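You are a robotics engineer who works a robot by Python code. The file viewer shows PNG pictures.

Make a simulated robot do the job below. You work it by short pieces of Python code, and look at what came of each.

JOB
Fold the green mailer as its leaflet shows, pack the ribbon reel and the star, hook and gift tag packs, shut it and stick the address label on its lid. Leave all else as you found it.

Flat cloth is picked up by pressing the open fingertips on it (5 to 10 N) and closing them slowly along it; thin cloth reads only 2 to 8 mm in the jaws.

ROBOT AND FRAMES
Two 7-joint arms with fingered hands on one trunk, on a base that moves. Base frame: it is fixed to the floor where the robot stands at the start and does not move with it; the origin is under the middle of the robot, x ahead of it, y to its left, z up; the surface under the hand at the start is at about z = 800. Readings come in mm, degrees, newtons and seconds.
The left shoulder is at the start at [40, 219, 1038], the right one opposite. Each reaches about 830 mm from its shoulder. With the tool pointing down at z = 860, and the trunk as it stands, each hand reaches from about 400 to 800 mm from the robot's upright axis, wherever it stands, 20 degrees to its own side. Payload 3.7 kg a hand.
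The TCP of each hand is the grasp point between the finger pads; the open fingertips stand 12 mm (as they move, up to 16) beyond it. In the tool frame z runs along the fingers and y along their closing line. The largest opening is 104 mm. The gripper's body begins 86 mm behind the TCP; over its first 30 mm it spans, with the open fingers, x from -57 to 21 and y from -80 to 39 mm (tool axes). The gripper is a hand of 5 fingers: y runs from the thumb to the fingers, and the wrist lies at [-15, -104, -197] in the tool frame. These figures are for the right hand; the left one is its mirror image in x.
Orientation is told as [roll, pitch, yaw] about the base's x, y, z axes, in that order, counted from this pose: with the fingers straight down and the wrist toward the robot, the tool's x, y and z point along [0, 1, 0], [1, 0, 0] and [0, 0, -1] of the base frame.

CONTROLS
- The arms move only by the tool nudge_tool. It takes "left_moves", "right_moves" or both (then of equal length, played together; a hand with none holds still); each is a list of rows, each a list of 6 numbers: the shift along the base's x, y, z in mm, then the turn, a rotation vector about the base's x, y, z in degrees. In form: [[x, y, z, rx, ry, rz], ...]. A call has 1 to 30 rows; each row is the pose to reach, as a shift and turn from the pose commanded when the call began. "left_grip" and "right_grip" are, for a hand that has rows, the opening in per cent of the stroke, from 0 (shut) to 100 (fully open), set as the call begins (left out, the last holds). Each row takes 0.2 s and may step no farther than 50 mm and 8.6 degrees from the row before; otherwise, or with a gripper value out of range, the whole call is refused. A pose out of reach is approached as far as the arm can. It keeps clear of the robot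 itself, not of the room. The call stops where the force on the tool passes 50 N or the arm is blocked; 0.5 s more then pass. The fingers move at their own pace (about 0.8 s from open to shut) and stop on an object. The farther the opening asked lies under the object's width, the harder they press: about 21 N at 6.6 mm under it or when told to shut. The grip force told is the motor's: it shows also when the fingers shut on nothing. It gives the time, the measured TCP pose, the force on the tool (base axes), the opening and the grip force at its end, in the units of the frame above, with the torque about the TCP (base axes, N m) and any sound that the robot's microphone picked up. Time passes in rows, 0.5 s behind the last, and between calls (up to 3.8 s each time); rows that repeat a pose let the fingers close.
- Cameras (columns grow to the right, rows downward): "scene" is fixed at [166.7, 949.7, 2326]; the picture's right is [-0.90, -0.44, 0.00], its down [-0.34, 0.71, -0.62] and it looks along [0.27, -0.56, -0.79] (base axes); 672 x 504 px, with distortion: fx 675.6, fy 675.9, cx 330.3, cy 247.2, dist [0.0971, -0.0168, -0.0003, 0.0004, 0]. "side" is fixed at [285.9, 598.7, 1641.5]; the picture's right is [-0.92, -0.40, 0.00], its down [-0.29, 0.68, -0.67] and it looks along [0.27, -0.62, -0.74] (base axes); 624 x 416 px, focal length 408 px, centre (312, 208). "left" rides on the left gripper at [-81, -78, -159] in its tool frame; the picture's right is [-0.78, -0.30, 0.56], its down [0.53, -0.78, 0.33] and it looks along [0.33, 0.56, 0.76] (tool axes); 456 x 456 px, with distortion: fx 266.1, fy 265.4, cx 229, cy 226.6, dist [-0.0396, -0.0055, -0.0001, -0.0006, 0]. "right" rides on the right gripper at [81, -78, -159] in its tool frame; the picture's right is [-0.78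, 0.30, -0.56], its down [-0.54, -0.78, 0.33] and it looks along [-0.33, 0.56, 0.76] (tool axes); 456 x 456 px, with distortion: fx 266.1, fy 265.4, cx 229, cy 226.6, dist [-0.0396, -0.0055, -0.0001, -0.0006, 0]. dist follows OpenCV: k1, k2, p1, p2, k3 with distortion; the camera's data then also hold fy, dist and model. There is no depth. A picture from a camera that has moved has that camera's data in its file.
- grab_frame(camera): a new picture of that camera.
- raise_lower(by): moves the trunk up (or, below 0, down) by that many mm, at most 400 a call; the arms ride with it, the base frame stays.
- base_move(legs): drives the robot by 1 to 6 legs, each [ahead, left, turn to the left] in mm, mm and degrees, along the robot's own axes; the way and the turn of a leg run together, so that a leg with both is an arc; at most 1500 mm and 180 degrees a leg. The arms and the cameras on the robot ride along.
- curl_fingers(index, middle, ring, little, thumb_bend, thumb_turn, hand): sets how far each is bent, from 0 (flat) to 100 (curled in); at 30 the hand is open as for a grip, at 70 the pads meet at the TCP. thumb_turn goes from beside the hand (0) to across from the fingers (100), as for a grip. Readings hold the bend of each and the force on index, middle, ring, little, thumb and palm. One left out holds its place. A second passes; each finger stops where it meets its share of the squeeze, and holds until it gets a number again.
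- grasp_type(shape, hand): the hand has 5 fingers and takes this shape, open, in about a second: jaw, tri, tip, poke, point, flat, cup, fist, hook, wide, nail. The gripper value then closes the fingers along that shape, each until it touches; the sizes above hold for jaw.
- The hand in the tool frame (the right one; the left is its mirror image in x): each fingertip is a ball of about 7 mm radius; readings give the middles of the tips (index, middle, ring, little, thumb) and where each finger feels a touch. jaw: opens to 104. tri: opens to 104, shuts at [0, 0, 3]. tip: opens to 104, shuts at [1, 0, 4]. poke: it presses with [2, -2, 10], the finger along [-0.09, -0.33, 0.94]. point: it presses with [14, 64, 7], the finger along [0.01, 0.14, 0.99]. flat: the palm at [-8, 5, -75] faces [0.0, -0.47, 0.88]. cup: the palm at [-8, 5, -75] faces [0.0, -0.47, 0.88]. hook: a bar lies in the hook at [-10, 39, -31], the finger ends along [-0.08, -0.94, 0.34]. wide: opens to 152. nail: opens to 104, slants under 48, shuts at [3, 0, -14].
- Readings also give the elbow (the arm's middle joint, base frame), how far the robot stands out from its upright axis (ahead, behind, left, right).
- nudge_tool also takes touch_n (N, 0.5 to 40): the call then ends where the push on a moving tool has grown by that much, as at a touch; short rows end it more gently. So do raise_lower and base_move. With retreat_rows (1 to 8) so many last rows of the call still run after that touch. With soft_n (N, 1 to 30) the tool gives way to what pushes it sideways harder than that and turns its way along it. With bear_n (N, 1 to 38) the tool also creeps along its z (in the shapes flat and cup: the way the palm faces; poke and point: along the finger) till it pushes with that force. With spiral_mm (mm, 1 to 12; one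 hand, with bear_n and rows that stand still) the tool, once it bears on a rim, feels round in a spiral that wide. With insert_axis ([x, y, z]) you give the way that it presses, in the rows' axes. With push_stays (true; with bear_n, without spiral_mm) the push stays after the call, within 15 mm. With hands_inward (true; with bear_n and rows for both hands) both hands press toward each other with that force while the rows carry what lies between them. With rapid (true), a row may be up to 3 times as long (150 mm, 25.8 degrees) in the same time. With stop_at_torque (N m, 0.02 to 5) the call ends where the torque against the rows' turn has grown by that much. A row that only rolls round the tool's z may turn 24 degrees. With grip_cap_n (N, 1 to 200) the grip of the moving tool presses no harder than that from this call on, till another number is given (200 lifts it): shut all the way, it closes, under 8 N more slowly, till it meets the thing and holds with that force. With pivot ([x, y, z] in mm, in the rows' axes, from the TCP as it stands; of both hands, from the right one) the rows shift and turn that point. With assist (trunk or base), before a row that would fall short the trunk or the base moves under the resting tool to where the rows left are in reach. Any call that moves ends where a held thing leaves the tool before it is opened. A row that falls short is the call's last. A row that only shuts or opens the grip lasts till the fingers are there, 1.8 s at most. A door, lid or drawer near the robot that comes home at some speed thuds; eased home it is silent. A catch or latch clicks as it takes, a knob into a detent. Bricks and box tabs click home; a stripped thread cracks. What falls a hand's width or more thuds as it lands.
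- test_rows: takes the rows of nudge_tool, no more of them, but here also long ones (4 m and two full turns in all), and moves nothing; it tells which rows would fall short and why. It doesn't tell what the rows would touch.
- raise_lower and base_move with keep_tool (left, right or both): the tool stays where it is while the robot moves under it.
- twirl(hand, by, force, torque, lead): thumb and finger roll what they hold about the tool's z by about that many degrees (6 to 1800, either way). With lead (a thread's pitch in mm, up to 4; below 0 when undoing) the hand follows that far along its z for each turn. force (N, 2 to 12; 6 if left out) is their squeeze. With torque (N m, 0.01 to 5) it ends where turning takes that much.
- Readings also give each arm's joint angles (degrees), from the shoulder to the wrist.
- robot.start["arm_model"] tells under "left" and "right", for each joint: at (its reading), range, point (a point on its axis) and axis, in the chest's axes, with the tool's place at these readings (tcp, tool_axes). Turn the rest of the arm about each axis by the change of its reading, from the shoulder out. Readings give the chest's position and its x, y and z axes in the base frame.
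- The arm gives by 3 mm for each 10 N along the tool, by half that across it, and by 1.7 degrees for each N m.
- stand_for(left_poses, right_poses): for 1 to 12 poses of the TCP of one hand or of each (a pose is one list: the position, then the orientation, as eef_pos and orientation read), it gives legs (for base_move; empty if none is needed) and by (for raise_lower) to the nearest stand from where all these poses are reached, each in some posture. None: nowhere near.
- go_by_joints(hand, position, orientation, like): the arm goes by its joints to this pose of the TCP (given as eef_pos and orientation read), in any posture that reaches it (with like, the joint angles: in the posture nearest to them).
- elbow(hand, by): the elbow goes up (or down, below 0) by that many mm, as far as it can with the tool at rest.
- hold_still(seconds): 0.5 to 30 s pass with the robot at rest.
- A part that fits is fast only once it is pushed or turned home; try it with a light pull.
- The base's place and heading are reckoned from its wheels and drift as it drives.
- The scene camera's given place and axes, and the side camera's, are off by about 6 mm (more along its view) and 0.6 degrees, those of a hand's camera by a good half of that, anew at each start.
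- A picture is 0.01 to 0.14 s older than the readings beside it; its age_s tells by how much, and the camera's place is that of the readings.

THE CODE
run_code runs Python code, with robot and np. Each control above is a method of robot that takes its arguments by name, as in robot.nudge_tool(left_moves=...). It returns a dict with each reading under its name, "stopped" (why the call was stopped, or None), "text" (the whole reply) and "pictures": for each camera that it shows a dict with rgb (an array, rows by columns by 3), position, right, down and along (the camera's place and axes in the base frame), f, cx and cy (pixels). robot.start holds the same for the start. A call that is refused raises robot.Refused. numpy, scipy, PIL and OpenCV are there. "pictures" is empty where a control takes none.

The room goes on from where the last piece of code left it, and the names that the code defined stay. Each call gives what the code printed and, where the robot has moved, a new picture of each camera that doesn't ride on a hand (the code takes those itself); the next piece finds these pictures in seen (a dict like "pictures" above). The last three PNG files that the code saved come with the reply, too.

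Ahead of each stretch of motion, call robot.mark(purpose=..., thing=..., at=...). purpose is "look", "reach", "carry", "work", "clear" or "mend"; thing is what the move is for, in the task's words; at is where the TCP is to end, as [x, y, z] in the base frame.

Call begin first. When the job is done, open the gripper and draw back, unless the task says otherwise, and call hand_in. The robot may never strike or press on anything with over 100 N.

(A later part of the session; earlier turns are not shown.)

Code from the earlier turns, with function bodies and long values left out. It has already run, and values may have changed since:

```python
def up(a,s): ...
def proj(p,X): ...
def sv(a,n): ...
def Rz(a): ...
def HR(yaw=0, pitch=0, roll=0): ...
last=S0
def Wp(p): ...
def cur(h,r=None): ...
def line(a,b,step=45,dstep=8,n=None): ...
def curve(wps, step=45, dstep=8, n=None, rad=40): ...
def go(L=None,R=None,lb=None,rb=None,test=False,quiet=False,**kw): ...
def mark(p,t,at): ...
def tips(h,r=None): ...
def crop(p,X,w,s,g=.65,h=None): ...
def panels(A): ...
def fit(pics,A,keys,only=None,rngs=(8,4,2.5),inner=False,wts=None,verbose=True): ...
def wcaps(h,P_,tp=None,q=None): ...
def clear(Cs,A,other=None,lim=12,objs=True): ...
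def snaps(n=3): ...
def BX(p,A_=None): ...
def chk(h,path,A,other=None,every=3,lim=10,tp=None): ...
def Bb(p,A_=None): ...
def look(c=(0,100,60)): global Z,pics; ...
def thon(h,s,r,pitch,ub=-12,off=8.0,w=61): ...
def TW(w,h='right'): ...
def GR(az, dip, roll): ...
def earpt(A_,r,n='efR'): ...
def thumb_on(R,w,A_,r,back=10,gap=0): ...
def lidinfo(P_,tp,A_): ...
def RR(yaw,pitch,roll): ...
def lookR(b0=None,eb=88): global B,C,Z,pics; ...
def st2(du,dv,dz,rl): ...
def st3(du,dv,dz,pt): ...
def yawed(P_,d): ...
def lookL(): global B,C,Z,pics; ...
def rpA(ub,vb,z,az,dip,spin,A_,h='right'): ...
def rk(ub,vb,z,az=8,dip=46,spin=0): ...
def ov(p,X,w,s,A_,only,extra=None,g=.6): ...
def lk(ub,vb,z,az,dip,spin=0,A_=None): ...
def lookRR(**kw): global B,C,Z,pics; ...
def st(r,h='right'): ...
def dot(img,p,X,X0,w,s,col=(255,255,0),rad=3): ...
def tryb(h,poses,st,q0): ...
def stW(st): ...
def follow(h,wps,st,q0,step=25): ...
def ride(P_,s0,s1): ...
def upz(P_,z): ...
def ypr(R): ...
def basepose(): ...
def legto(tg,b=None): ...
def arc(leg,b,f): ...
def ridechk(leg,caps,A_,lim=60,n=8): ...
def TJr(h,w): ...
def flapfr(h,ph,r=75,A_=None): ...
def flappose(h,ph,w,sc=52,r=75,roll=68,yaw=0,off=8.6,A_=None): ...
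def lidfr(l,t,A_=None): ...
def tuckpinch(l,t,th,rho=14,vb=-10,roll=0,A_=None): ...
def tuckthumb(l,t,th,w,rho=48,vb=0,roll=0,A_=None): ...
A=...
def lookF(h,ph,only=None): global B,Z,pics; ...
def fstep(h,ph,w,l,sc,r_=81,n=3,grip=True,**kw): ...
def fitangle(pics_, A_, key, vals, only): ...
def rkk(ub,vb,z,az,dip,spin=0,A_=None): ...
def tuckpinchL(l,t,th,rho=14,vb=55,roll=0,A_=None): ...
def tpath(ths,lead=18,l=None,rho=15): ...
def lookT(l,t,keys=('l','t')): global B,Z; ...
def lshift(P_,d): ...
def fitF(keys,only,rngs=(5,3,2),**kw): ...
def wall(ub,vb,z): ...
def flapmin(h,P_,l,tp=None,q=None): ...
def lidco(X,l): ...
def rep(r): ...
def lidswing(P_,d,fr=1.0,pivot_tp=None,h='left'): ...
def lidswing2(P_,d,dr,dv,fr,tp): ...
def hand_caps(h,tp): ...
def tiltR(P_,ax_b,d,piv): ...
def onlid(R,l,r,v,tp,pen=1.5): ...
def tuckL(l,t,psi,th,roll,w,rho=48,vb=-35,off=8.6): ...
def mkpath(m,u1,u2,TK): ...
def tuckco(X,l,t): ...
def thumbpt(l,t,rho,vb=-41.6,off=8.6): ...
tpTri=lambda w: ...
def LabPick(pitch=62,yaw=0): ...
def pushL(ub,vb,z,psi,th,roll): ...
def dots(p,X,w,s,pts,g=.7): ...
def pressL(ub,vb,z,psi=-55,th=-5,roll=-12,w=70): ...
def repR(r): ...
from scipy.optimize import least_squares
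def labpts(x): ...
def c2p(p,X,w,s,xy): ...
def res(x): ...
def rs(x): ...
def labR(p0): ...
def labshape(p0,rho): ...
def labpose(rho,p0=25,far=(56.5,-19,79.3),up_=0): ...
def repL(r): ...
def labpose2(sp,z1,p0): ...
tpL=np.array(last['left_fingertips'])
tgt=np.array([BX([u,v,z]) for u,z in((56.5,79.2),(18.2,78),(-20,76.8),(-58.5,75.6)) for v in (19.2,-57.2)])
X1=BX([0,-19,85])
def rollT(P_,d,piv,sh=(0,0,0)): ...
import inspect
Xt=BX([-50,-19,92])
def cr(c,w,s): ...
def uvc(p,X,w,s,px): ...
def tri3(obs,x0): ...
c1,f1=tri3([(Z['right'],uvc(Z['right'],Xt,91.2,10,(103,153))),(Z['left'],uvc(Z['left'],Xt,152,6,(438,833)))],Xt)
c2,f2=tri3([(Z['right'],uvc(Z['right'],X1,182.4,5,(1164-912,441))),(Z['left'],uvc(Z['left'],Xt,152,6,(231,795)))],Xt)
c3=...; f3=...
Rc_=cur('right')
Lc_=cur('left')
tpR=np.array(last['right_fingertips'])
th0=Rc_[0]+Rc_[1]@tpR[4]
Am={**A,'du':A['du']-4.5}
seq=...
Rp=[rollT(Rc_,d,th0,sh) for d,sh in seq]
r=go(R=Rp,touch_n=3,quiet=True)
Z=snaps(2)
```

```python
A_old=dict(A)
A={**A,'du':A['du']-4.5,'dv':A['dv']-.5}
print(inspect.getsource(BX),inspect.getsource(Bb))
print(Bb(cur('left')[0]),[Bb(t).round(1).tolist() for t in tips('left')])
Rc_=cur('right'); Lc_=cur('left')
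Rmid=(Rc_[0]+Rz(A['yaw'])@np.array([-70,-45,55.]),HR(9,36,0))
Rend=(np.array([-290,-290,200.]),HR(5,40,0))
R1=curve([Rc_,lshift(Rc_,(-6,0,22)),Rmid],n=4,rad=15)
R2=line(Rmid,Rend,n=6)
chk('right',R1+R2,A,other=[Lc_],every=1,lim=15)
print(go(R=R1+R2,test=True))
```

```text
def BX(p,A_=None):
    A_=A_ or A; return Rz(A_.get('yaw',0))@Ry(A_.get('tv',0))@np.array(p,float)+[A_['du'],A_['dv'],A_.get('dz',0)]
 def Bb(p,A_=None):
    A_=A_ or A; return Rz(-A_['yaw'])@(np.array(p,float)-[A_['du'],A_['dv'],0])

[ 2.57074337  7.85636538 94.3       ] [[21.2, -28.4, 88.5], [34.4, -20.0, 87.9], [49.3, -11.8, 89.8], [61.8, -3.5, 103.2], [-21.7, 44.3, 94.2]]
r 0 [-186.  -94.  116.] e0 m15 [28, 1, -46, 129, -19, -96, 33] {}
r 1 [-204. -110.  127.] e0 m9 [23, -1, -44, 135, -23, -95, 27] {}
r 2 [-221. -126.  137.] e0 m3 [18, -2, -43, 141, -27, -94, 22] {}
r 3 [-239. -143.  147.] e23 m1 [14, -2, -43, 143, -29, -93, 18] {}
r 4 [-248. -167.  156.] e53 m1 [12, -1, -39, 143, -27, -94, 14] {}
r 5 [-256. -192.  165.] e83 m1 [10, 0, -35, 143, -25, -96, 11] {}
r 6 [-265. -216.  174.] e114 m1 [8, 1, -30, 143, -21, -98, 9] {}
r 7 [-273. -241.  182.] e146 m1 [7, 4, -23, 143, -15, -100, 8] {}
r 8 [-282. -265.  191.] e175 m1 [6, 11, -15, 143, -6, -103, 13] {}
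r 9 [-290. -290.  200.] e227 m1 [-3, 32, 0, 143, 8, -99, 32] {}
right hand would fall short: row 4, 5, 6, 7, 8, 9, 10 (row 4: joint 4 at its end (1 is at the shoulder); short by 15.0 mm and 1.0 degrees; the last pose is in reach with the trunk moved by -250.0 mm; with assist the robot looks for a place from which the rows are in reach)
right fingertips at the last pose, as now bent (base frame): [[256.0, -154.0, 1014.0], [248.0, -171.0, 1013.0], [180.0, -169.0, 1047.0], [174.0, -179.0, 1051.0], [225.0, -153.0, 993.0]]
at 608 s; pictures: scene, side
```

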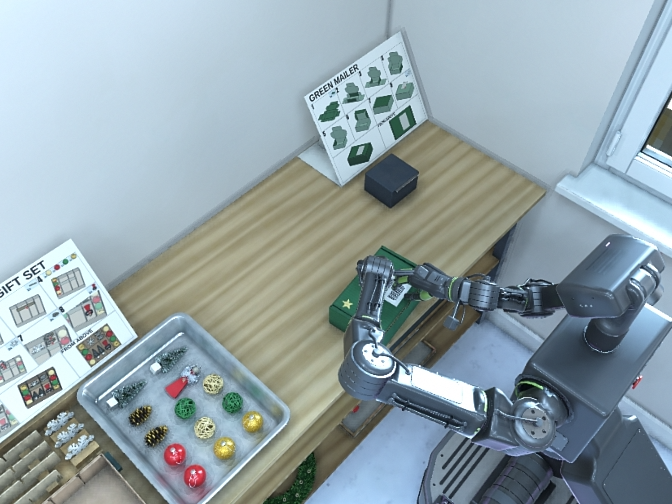

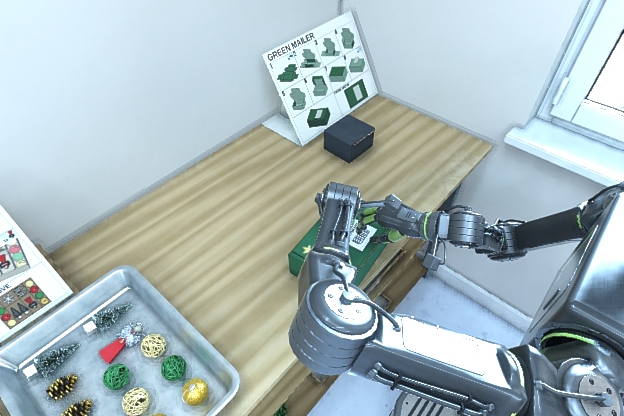

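```python
Rmid=(Rc_[0]+np.array([-22,-75,50.]),HR(5,42,0))
Rend=(np.array([-150,-370,175.]),HR(-15,58,0))
R1=curve([Rc_,lshift(Rc_,(-6,-2,22)),Rmid],n=4,rad=15)
R2=line(Rmid,Rend,n=6)
chk('right',R1+R2,A,other=[Lc_],every=1,lim=15)
print(go(R=R1+R2,test=True))
zl=lambda u:79.2-(56-u)*3.6/114
for u in (37,-1,-39):
    P_=pressL(u,-18,zl(u)+8,roll=-2)
    print(u,[Bb(P_[0]+P_[1]@t).round(1).tolist() for t in TJr('left',70)])
    chk('left',[P_],A,other=[Rend],every=1,lim=8)
```

```text
r 0 [-182.  -97.  115.] e0 m15 [28, 1, -46, 129, -19, -95, 34] {}
r 1 [-188. -119.  125.] e0 m10 [23, 1, -43, 134, -24, -91, 29] {}
r 2 [-193. -142.  134.] e0 m6 [19, 3, -41, 138, -27, -87, 27] {}
r 3 [-198. -164.  142.] e0 m2 [15, 6, -40, 142, -29, -82, 27] {}
r 4 [-190. -198.  148.] e3 m1 [13, 9, -35, 143, -29, -79, 28] {}
r 5 [-182. -233.  153.] e9 m1 [11, 12, -31, 143, -29, -76, 29] {}
r 6 [-174. -267.  159.] e11 m1 [9, 15, -26, 143, -29, -72, 31] {}
r 7 [-166. -301.  164.] e7 m1 [7, 18, -21, 143, -29, -68, 33] {}
r 8 [-158. -336.  170.] e0 m1 [6, 21, -16, 143, -29, -64, 36] {}
r 9 [-150. -370.  175.] e0 m3 [4, 23, -11, 141, -30, -60, 39] {}
right hand would fall short: row 6, 7, 8 (row 6: joint 4 at its end (1 is at the shoulder); short by 24.0 mm and 3.0 degrees; another posture of the arm reaches the last pose; with assist the robot looks for a place from which the rows are in reach)
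right fingertips at the last pose, as now bent (base frame): [[358.0, -280.0, 996.0], [346.0, -293.0, 994.0], [276.0, -264.0, 1006.0], [266.0, -271.0, 1008.0], [336.0, -272.0, 967.0]]
37 [[23.5, -27.6, 87.4], [37.0, -18.0, 86.6], [51.2, -8.5, 90.5], [65.3, -1.0, 101.5], [-20.0, 45.0, 96.0]]
l 0 [-118.  -51.   95.] e0 m49 [85, 33, -80, 94, 81, -66, 14] {'m3-l': 1.8, 'i3-l': 2.8, 'r3-l': 3.1}
-1 [[-14.5, -27.6, 86.2], [-1.0, -18.0, 85.4], [13.2, -8.5, 89.3], [27.3, -1.0, 100.3], [-58.0, 45.0, 94.8]]
l 0 [-156.  -56.   94.] e0 m41 [86, 35, -82, 103, 78, -66, 21] {'m3-l': 1.8, 'i3-l': 2.8, 'r3-l': 3.1}
-39 [[-52.5, -27.6, 85.0], [-39.0, -18.0, 84.2], [-24.8, -8.5, 88.1], [-10.7, -1.0, 99.1], [-96.0, 45.0, 93.6]]
l 0 [-194.  -61.   92.] e0 m32 [86, 38, -83, 112, 76, -66, 29] {'m3-l': 1.8, 'i3-l': 2.8, 'r3-l': 3.1}
at 608 s; pictures: scene, side
```

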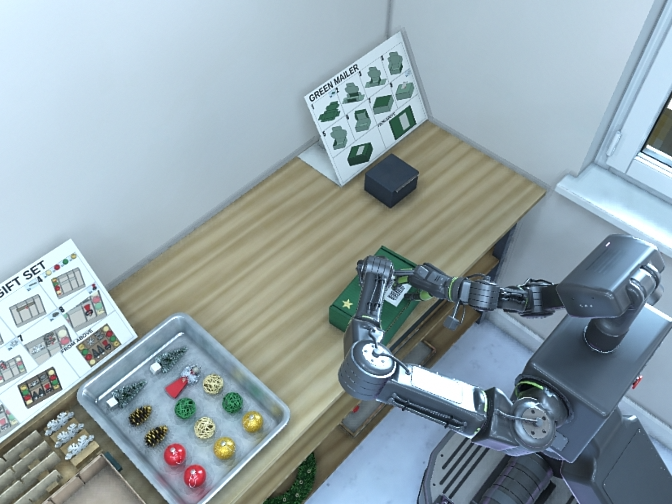

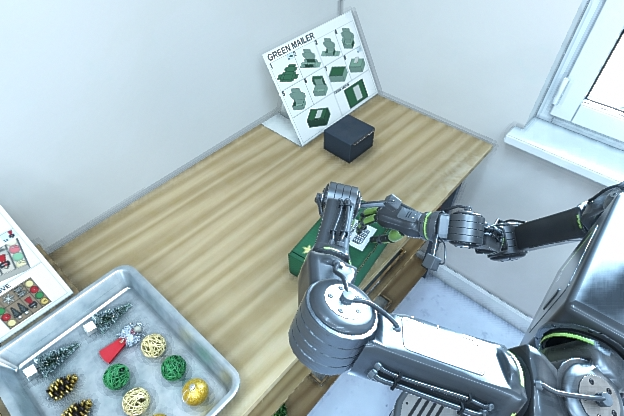

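```python
Rmid=(Rc_[0]+np.array([8,-85,48.]),HR(7,38,0))
Rend=(np.array([-90,-360,175.]),HR(-8,48,0))
R1=curve([Rc_,lshift(Rc_,(-4,-3,22)),Rmid],n=4,rad=15)
R2=line(Rmid,Rend,n=6)
La=pressL(-1,-18,zl(-1)+8+8,roll=-2)
chk('right',R1,A,other=[Lc_],every=1,lim=15)
chk('right',R2,A,other=[La],every=1,lim=15)
print(go(R=R1+R2,test=True))
```

```text
r 0 [-178.  -99.  116.] e0 m15 [29, 2, -46, 129, -17, -95, 35] {}
r 1 [-175. -124.  125.] e0 m12 [27, 4, -42, 132, -18, -92, 31] {}
r 2 [-171. -149.  133.] e0 m9 [24, 7, -39, 135, -18, -89, 30] {}
r 3 [-168. -174.  140.] e0 m6 [22, 10, -35, 138, -16, -85, 29] {}
r 0 [-155. -205.  146.] e0 m6 [24, 17, -33, 138, -14, -84, 34] {}
r 1 [-142. -236.  152.] e0 m6 [22, 18, -27, 138, -13, -80, 31] {}
r 2 [-129. -267.  158.] e0 m7 [21, 20, -23, 137, -11, -77, 31] {}
r 3 [-116. -298.  163.] e0 m9 [20, 23, -19, 135, -10, -74, 32] {}
r 4 [-103. -329.  169.] e0 m11 [20, 26, -15, 133, -8, -70, 33] {}
r 5 [ -90. -360.  175.] e0 m13 [20, 28, -12, 131, -8, -67, 34] {}
every row is in reach
right fingertips at the last pose, as now bent (base frame): [[422.0, -288.0, 993.0], [411.0, -302.0, 991.0], [341.0, -284.0, 1016.0], [332.0, -292.0, 1018.0], [395.0, -281.0, 968.0]]
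at 608 s; pictures: scene, side
```

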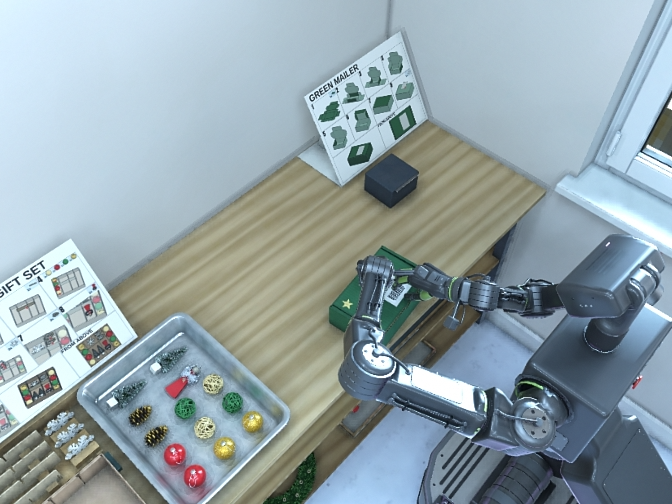

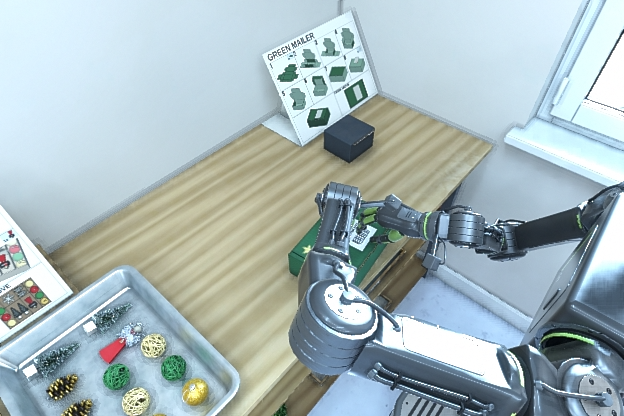

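```python
mark('work','address label',Lc_[0]+[0,0,-3])
r=go(L=line(Lc_,lshift(Lc_,(0,0,-3)),n=3),R=R1,quiet=True); repL(r); repR(r)
Z=snaps(2)
sv(np.hstack([dots(Z['left'],X1,228,4,tgt),dots(Z['right'],X1,228,4,tgt)]),'a.png')
```

```text
609.8 None [0.0, 10.0, 0.1, 0.0, 0.0, 0.1] [-2.7  0.9  9.8] [[21.5, -29.5, 88.1], [34.8, -21.0, 87.6], [49.5, -12.7, 89.5], [62.0, -4.3, 102.9], [-21.6, 43.2, 93.3]] []
609.8 None [-168.7 -173.9  140.3] 22.3 0.0 [0.1, 0.0, 0.1, 0.0, 0.0, 0.1] [-0.5  0.2 -0.8] [-0.03, -0.02, 0.02] None []
at 610 s; pictures: scene, side, a.png
```

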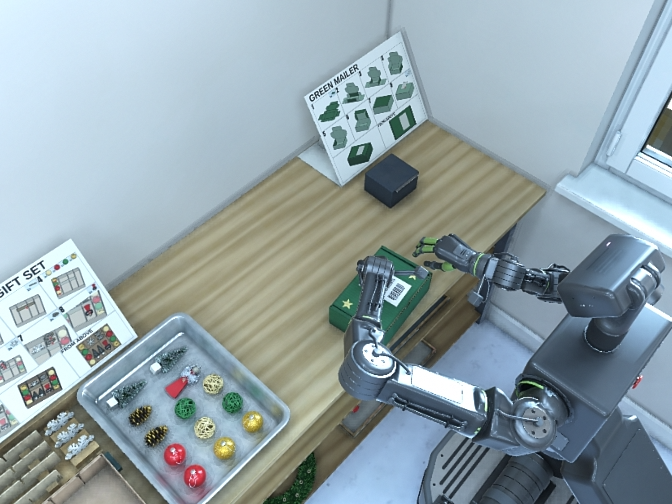

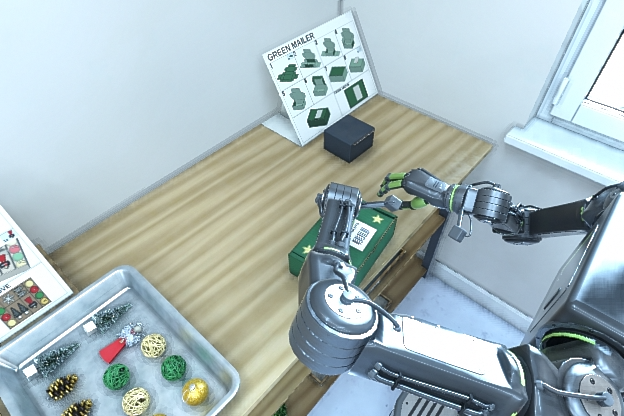

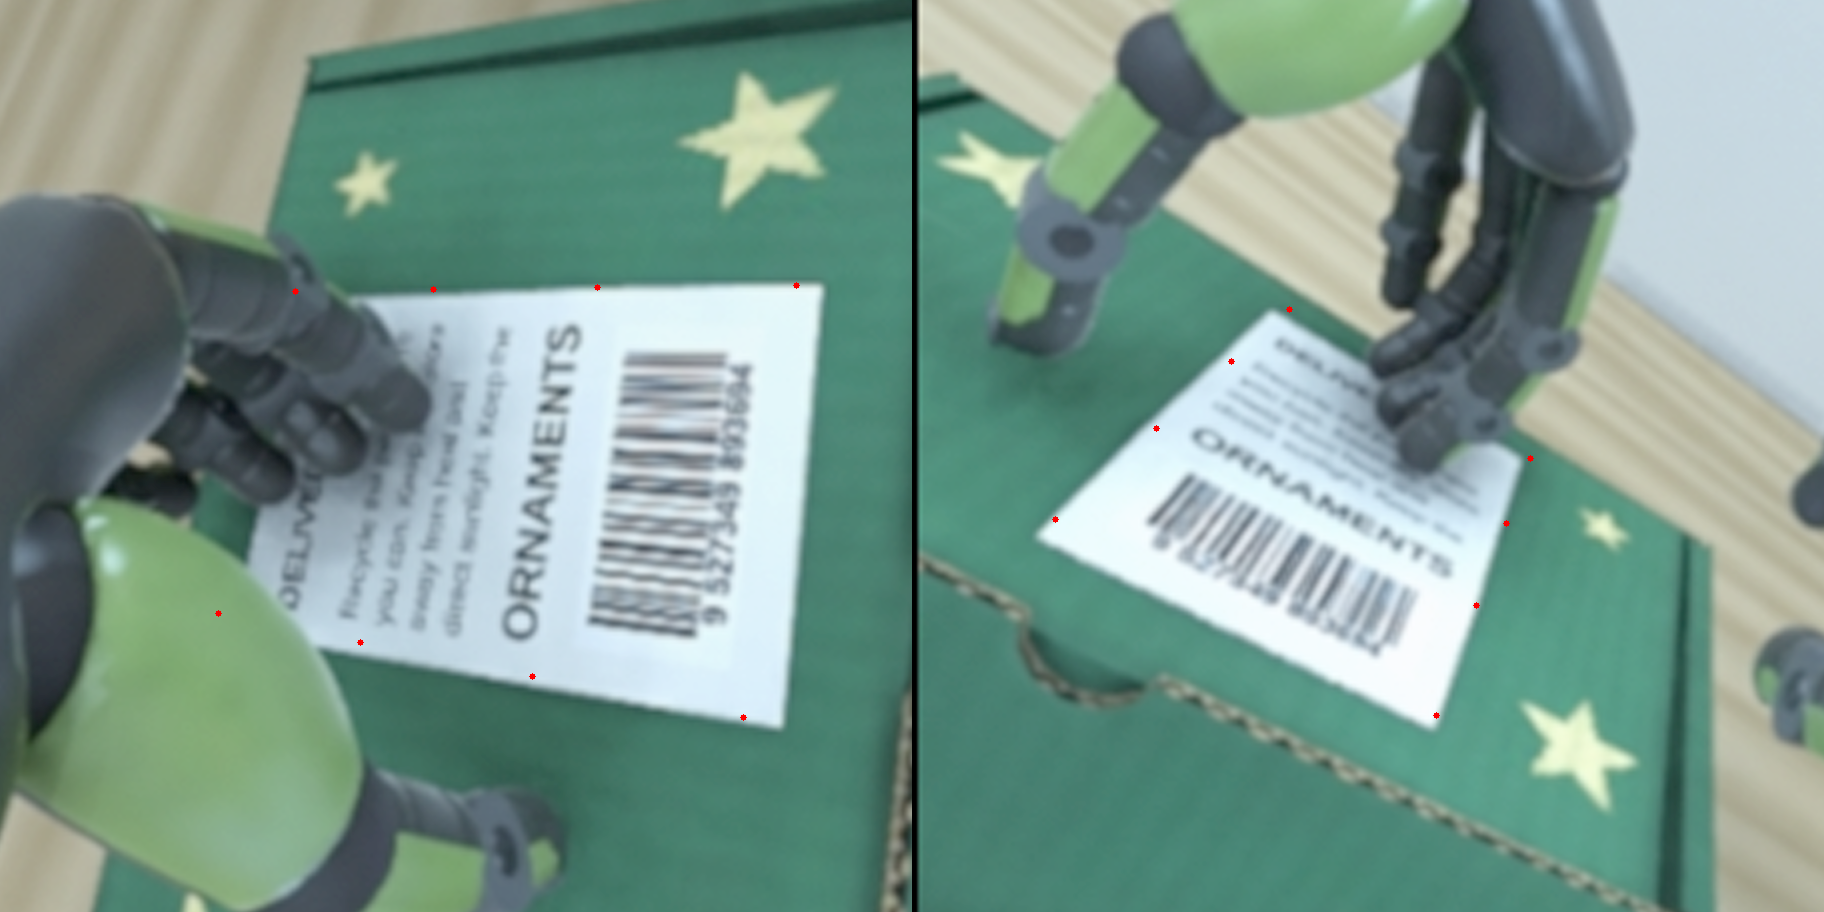

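```python
def dab(P_,du_,dv_,dz_):
    return [lshift(P_,d) for d in [(0,0,8),(.22*du_,.2*dv_,16),(.76*du_,.8*dv_,15),(du_,dv_,7),(du_,dv_,2+dz_),(du_,dv_,dz_)]]
Lc_=cur('left'); Lp=dab(Lc_,-36,2.5,-1.1); R2=line(cur('right'),Rend,n=6)
t_=go(L=Lp,R=R2,test=True); print(t_[:40])
assert t_.startswith('every row')
mark('work','address label',Lp[-1][0])
r=go(L=Lp,R=R2,right_grip=100,quiet=True); repL(r); repR(r)
Z=snaps(1)
sv(np.hstack([up(Z['left']['rgb'],2),up(Z['right']['rgb'],2)]),'a.png')
```

```text
every row is in reach
left fingertips at
612.4 None [0.0, 10.1, 0.1, 0.1, 0.0, 0.1] [-1.4  1.7  9.6] [[-13.9, -28.9, 87.6], [-1.1, -19.0, 86.8], [14.1, -12.1, 89.0], [26.5, -3.7, 102.5], [-57.1, 43.7, 92.8]] []
612.4 None [ -89.5 -358.9  174.3] 101.3 0.1 [0.0, 0.1, 0.1, 0.0, 0.1, 0.0] [ 0.  -0.1  0.1] [-0.03, -0.02, -0.02] None []
at 612 s; pictures: scene, side, a.png
```

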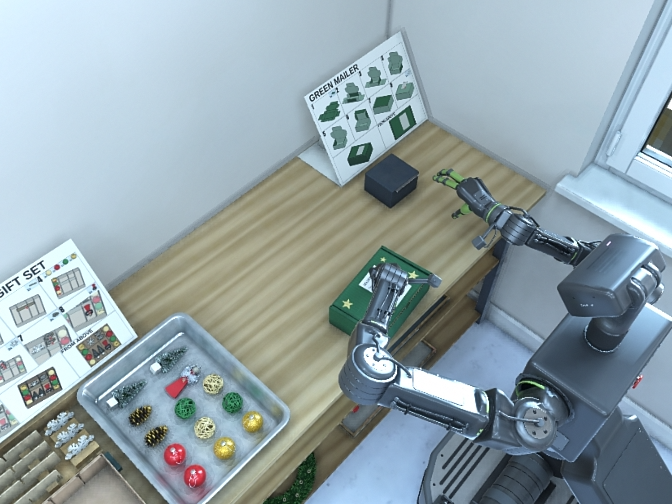

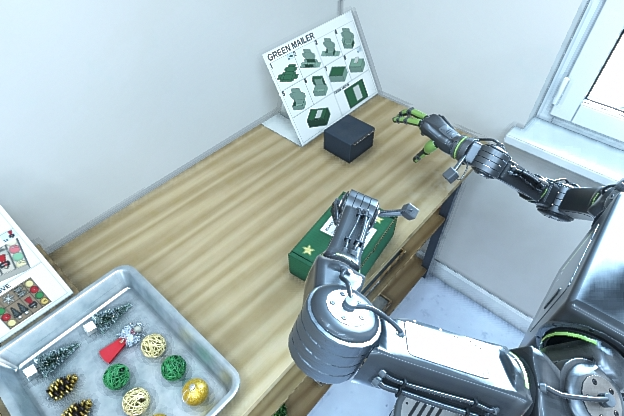

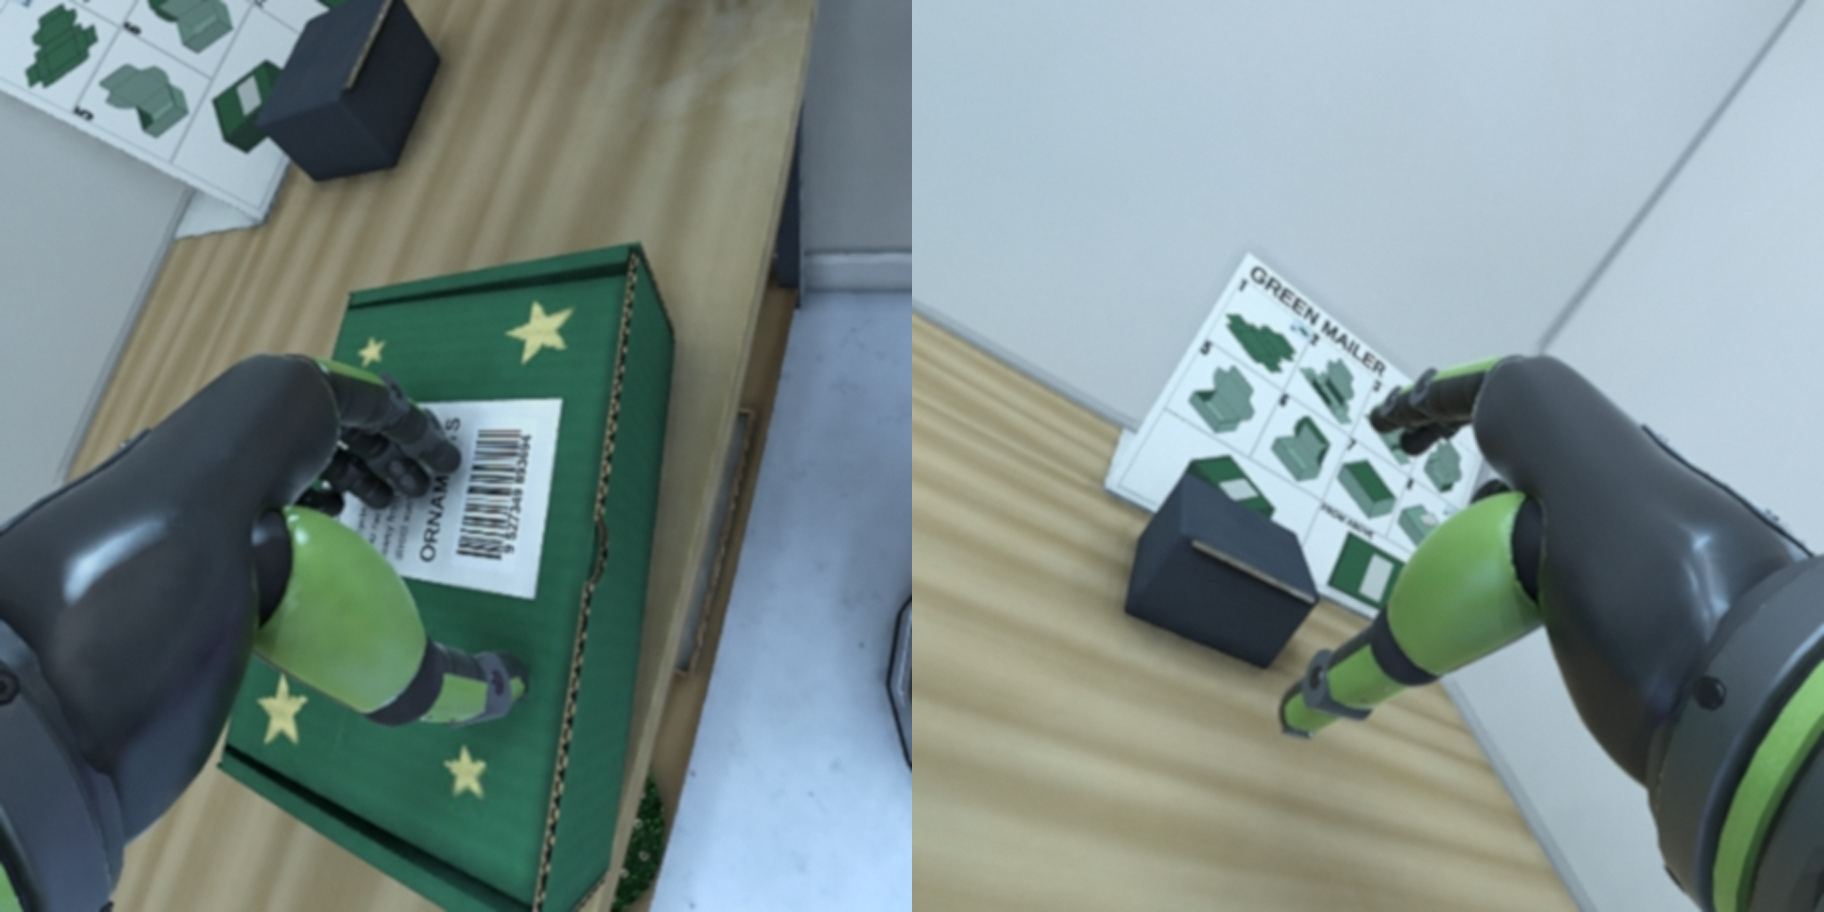

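```python
Lc_=cur('left'); Lp=dab(Lc_,-38,0,-1.5)
t_=go(L=Lp,test=True); print(t_[:40])
assert t_.startswith('every row')
mark('work','address label',Lp[-1][0])
r=go(L=Lp,quiet=True); repL(r)
Z=snaps(2)
sv(np.hstack([up(Z['left']['rgb'],2),crop(Z['scene'],X1,152,6)]),'a.png')
A2=fitF(['du','dv','yaw'],['l','sL','sR','f','b'])
print(A)
print(tpL)
```

```text
every row is in reach
left fingertips at
614.1 None [0.1, 8.9, 0.0, 0.1, 0.0, 0.0] [ 0.2 -1.3  9. ] [[-50.7, -28.1, 85.1], [-37.0, -18.5, 85.9], [-22.7, -11.3, 86.5], [-10.2, -2.9, 99.9], [-93.9, 44.6, 90.5]] []
fit {'du': (-117.7, 0.2), 'dv': (-60.2, 0.6), 'yaw': (7.4, 0.2)} n [83, 60] med 0.25
{'du': -121.5, 'dv': -62.0, 'yaw': 7.5, 'b': 88.3, 'l': 93.5, 'dR': 88, 'f': 89.5, 'efR': 86, 'ebR': 86, 'dL': 88, 'ebL': 90, 'efL': 90, 'sL': 90, 'pL': 88, 'iL': 92, 'sR': 89, 'pR': 88, 'iR': 92, 't': 87, 'tv': 0, 'dz': 0}
[[ -5.4  40.7   3.6]
 [ 11.2  41.    3.6]
 [ 27.1  43.    1.1]
 [ 41.7  42.6 -12.8]
 [  1.1 -43.7   2.7]]
at 614 s; pictures: scene, side, a.png
```

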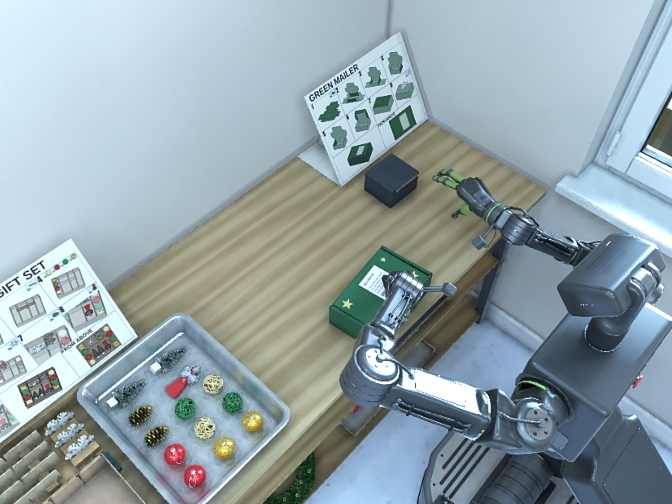

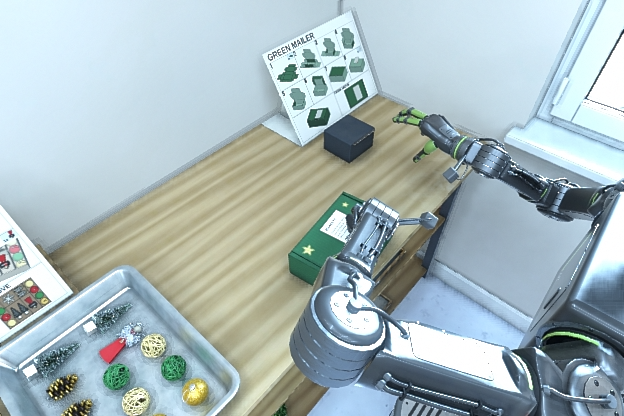

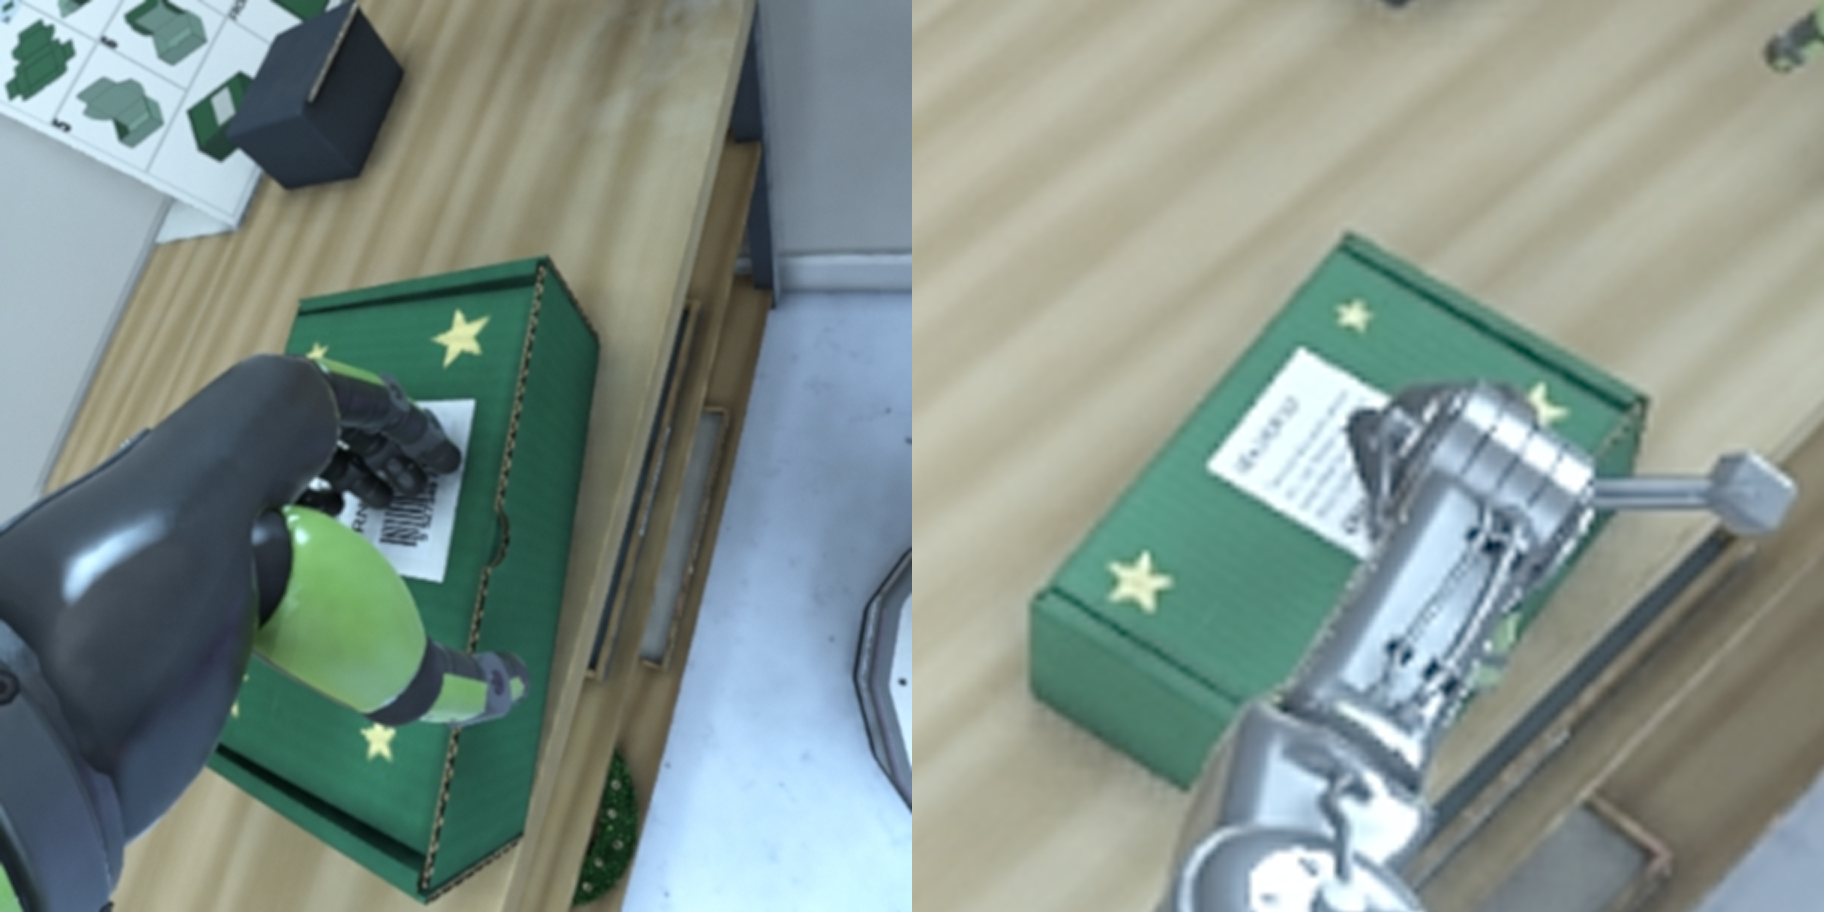

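```python
Lc_=cur('left'); Lb=lshift(Lc_,(0,0,-5))   # commanded pose lies about 5 mm under the measured one
Pa=pushL(-101,14,64,-47,24,-22); Pb=pushL(-50,14,64,-47,24,-22)
Pm=(pushL(-102,28,92,-51,12,-12))
L1=curve([Lb,lshift(Lc_,(0,0,14)),Pm,Pa],n=7,rad=15)
L2=line(Pa,Pb,n=6)
chk('left',L1,A,every=1,lim=12)
Ai=lambda i:{**A,'du':A['du']+max(0,(i+1)*8.5-14)*np.cos(np.radians(7.5)),'dv':A['dv']+max(0,(i+1)*8.5-14)*np.sin(np.radians(7.5))}
chk('left',L2,Ai,every=1,lim=12)
for P_ in (Pa,Pb): print([Bb(P_[0]+P_[1]@t).round(1).tolist() for t in last['left_fingertips']])
print(go(L=L1+L2,lb=Lb,test=True)[:200])
Af={**A,'du':A['du']+37,'dv':A['dv']+5}
Lend=(np.array([-110,190,215.]),HR(-25,28,-12))
L3=curve([Pb,lshift(Pb,(-16,4,8)),lshift(Pb,(-22,20,60)),Lend],n=9,rad=25)
chk('left',L3,Af,every=1,lim=12)
print(go(L=L1+L2+L3,lb=Lb,test=True)[:200])
```

```text
l 0 [-192.  -65.  103.] e0 m30 [85, 40, -81, 114, 75, -63, 30] {}
l 1 [-194.  -69.  104.] e0 m28 [78, 42, -74, 116, 71, -62, 30] {}
l 2 [-195.  -73.  104.] e0 m26 [72, 43, -70, 118, 69, -59, 31] {}
l 3 [-195.  -77.  101.] e0 m25 [67, 45, -66, 119, 67, -55, 31] {}
l 4 [-195.  -80.   97.] e0 m24 [61, 46, -63, 120, 65, -50, 30] {}
l 5 [-194.  -83.   91.] e0 m24 [55, 46, -60, 120, 64, -45, 28] {}
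l 6 [-194.  -86.   84.] e0 m24 [49, 47, -57, 120, 63, -39, 26] {'r3-l': 8.2}
l 0 [-185.  -85.   84.] e0 m26 [69, 51, -81, 118, 63, -25, 36] {'t3-f': 5.8, 'r3-l': 7.9, 't2-f': 8.4, 'm3-l': 11.8, 't3-t': 12.0}
l 1 [-177.  -84.   84.] e0 m28 [60, 49, -70, 116, 67, -31, 28] {'t3-f': 0.3, 't2-f': 3.0, 't3-t': 6.5, 'r3-l': 7.8, 't3-l': 8.6, 't2-l': 10.9, 't2-t': 10.9}
l 2 [-168.  -83.   84.] e0 m30 [56, 47, -64, 114, 69, -34, 23] {'t3-f': 0.3, 't2-f': 3.0, 't3-t': 6.5, 'r3-l': 7.8, 't3-l': 8.6, 't2-l': 10.9, 't2-t': 10.9}
l 3 [-160.  -82.   84.] e0 m32 [53, 45, -59, 112, 71, -37, 19] {'t3-f': 0.3, 't2-f': 3.0, 't3-t': 6.5, 'r3-l': 7.8, 't3-l': 8.6, 't2-l': 10.9, 't2-t': 10.9}
l 4 [-151.  -80.   84.] e0 m34 [51, 44, -56, 110, 72, -39, 16] {'t3-f': 0.3, 't2-f': 3.0, 't3-t': 6.5, 'r3-l': 7.8, 't3-l': 8.6, 't2-l': 10.9, 't2-t': 10.9}
l 5 [-143.  -79.   84.] e0 m36 [50, 42, -54, 108, 73, -41, 13] {'t3-f': 0.3, 't2-f': 3.0, 't3-t': 6.5, 'r3-l': 7.8, 't3-l': 8.6, 't2-l': 10.9, 't2-t': 10.9}
[[-53.5, -46.3, 99.8], [-40.4, -36.9, 95.2], [-26.6, -29.5, 91.7], [-15.2, -14.3, 98.3], [-101.0, 14.0, 64.0]]
[[-2.5, -46.3, 99.8], [10.6, -36.9, 95.2], [24.4, -29.5, 91.7], [35.8, -14.3, 98.3], [-50.0, 14.0, 64.0]]
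every row is in reach
left fingertips at the last pose, as now bent (base frame): [[447.0, -35.0, 899.0], [461.0, -28.0, 894.0], [476.0, -23.0, 891.0], [491.0, -10.0, 897.0], [412.0, 34.0, 864.0]]
l 0 [-162.  -72.  112.] e0 m30 [71, 51, -78, 114, 76, -28, 25] {}
l 1 [-165.  -54.  144.] e0 m28 [66, 53, -65, 116, 80, -37, 22] {}
l 2 [-158.  -20.  156.] e0 m28 [62, 56, -57, 116, 82, -40, 18] {}
l 3 [-150.   15.  166.] e0 m28 [58, 59, -51, 116, 85, -42, 15] {}
l 4 [-142.   50.  176.] e0 m30 [55, 62, -45, 114, 87, -44, 11] {}
l 5 [-134.   85.  186.] e0 m31 [51, 64, -38, 113, 89, -46, 7] {}
l 6 [-126.  120.  195.] e0 m34 [47, 66, -31, 110, 91, -49, 4] {}
l 7 [-118.  155.  205.] e0 m37 [44, 66, -24, 107, 92, -52, 0] {}
l 8 [-110.  190.  215.] e0 m40 [41, 65, -17, 104, 92, -55, -3] {}
every row is in reach
left fingertips at the last pose, as now bent (base frame): [[570.0, 216.0, 1031.0], [582.0, 228.0, 1029.0], [595.0, 238.0, 1028.0], [603.0, 254.0, 1038.0], [520.0, 273.0, 992.0]
at 614 s; pictures: scene, side
```

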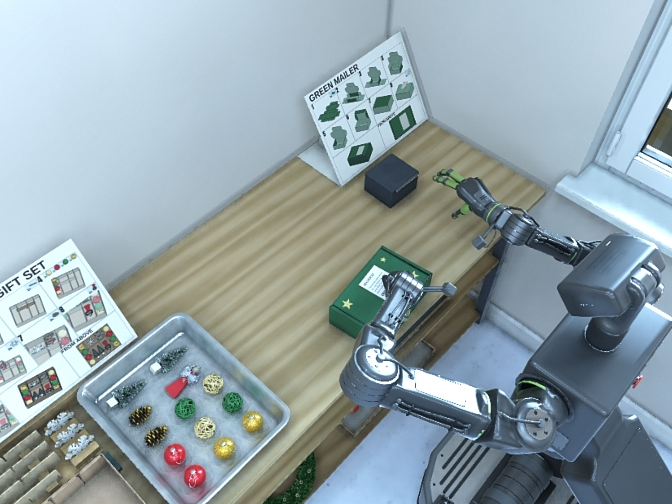

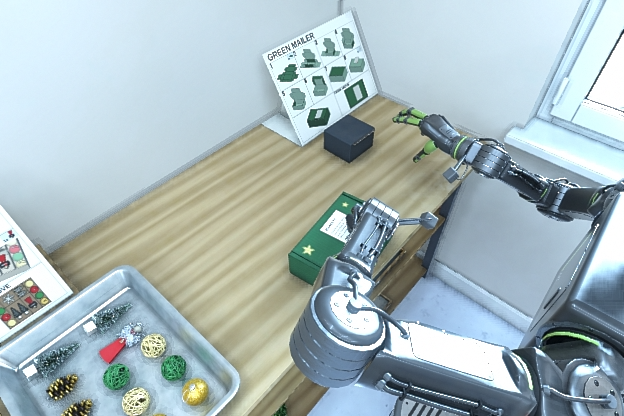

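```python
Pa=pushL(-101,14,66,-47,24,-22); Pb=pushL(-50,14,66,-47,24,-22)
L1=[lshift(Lc_,(0,0,8))]+curve([lshift(Lc_,(0,0,8)),lshift(Lc_,(0,0,16)),Pm,Pa],n=6,rad=15)
L2=line(Pa,Pb,n=6)
t_=go(L=L1+L2,lb=Lb,test=True); assert t_.startswith('every row'),t_
mark('mend','green mailer',Pb[0])
r=go(L=L1+L2,lb=Lb,quiet=True); repL(r)
Z=snaps(2)
A_pre=dict(A); A={**A,'du':A['du']+36,'dv':A['dv']+5}
A2=fitF(['du','dv','yaw'],['l','sL','sR','f','b'],rngs=(12,8,4,2))
sv(np.hstack([up(Z['left']['rgb'],2),crop(Z['scene'],BX([0,0,80]),182.4,5)]),'a.png')
```

```text
617.1 None [0.1, 0.0, 0.0, 0.0, 0.7, 0.0] [-0.9 -0.2  0.3] [[-4.2, -45.2, 100.2], [9.1, -37.3, 95.0], [22.7, -28.6, 92.0], [34.2, -13.5, 98.6], [-52.3, 15.0, 66.7]] []
fit {'du': (-87.2, 0.2), 'dv': (-59.7, 0.4), 'yaw': (4.3, 0.2)} n [93, 87] med 0.26
at 617 s; pictures: scene, side, a.png
```

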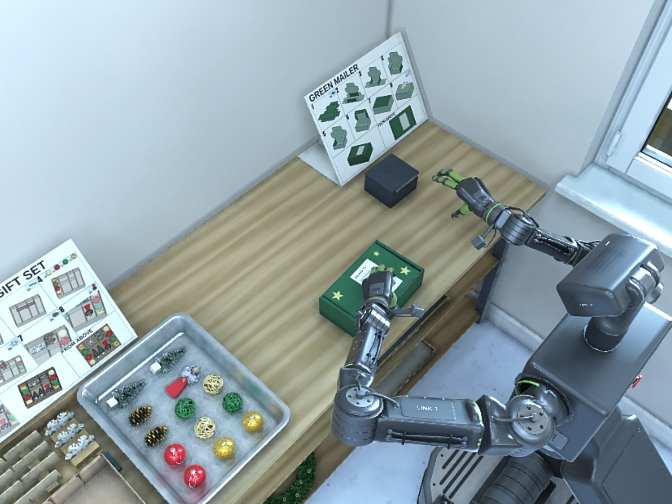

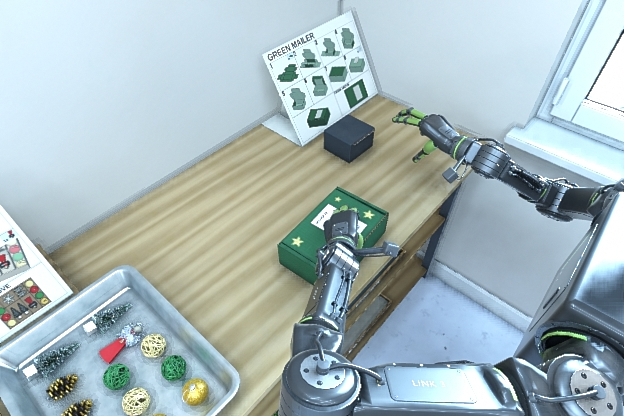

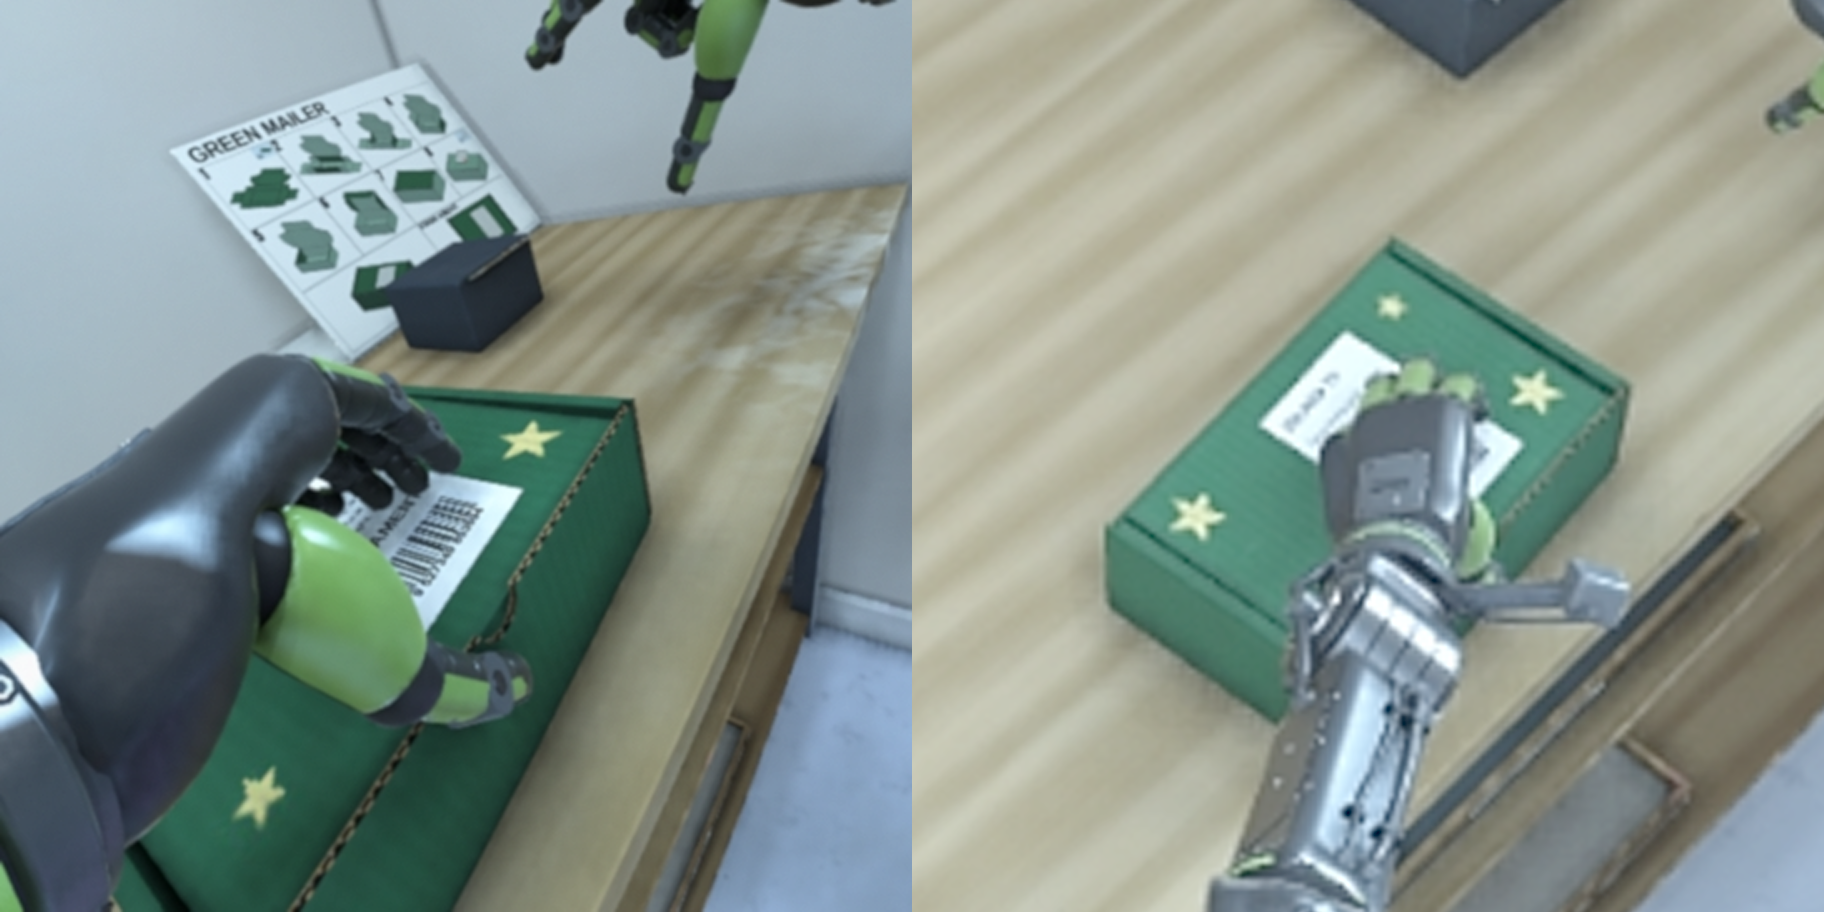

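```python
A={**A,'du':-89.,'dv':-60.5,'yaw':4.3}
Lc_=cur('left')
L3=curve([Lc_,lshift(Lc_,(-16,4,8)),lshift(Lc_,(-22,20,60)),Lend],n=9,rad=25)
L3=[lshift(Lc_,(-10,2,6))]+L3
chk('left',L3,A,every=2,lim=12,tp=TJr('left',100))
t_=go(L=L3,test=True); assert t_.startswith('every row'),t_
mark('clear','green mailer',Lend[0])
r=go(L=L3,left_grip=100,quiet=True); repL(r)
Z=snaps(4)
A2=fitF(['du','dv','yaw','l'],['l','sL','sR','f','b'],rngs=(5,3,2))
sv(np.hstack([crop(Z['side'],BX([0,0,60]),152,6),crop(Z['scene'],BX([0,0,60]),152,6)]),'a.png')
sv(np.hstack([up(Z['left']['rgb'],2),up(Z['right']['rgb'],2)]),'b.png')
```

```text
l 0 [-155.  -77.   91.] e0 m33 [74, 50, -85, 111, 77, -24, 24] {}
l 2 [-166.  -52.  144.] e0 m28 [63, 52, -60, 116, 80, -40, 20] {}
l 4 [-150.   16.  167.] e0 m28 [56, 59, -48, 116, 85, -45, 14] {}
l 6 [-134.   86.  186.] e0 m31 [50, 64, -36, 113, 89, -48, 7] {}
l 8 [-118.  155.  205.] e0 m37 [43, 65, -22, 107, 91, -53, 0] {}
l 9 [-110.  190.  215.] e0 m40 [40, 65, -16, 104, 91, -55, -3] {}
620.6 None [0.1, 0.0, 0.1, 0.0, 0.0, 0.0] [ 0.1 -0.6  0.5] [[41.7, 221.6, 240.9], [51.5, 233.8, 236.7], [59.7, 248.1, 238.3], [59.0, 269.1, 248.9], [-47.7, 278.3, 187.2]] []
fit {'du': (-87.1, 0.2), 'dv': (-59.3, 0.4), 'yaw': (4.2, 0.1), 'l': (102.9, 1.5)} n [99, 99] med 0.24
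at 622 s; pictures: scene, side, a.png, b.png
```

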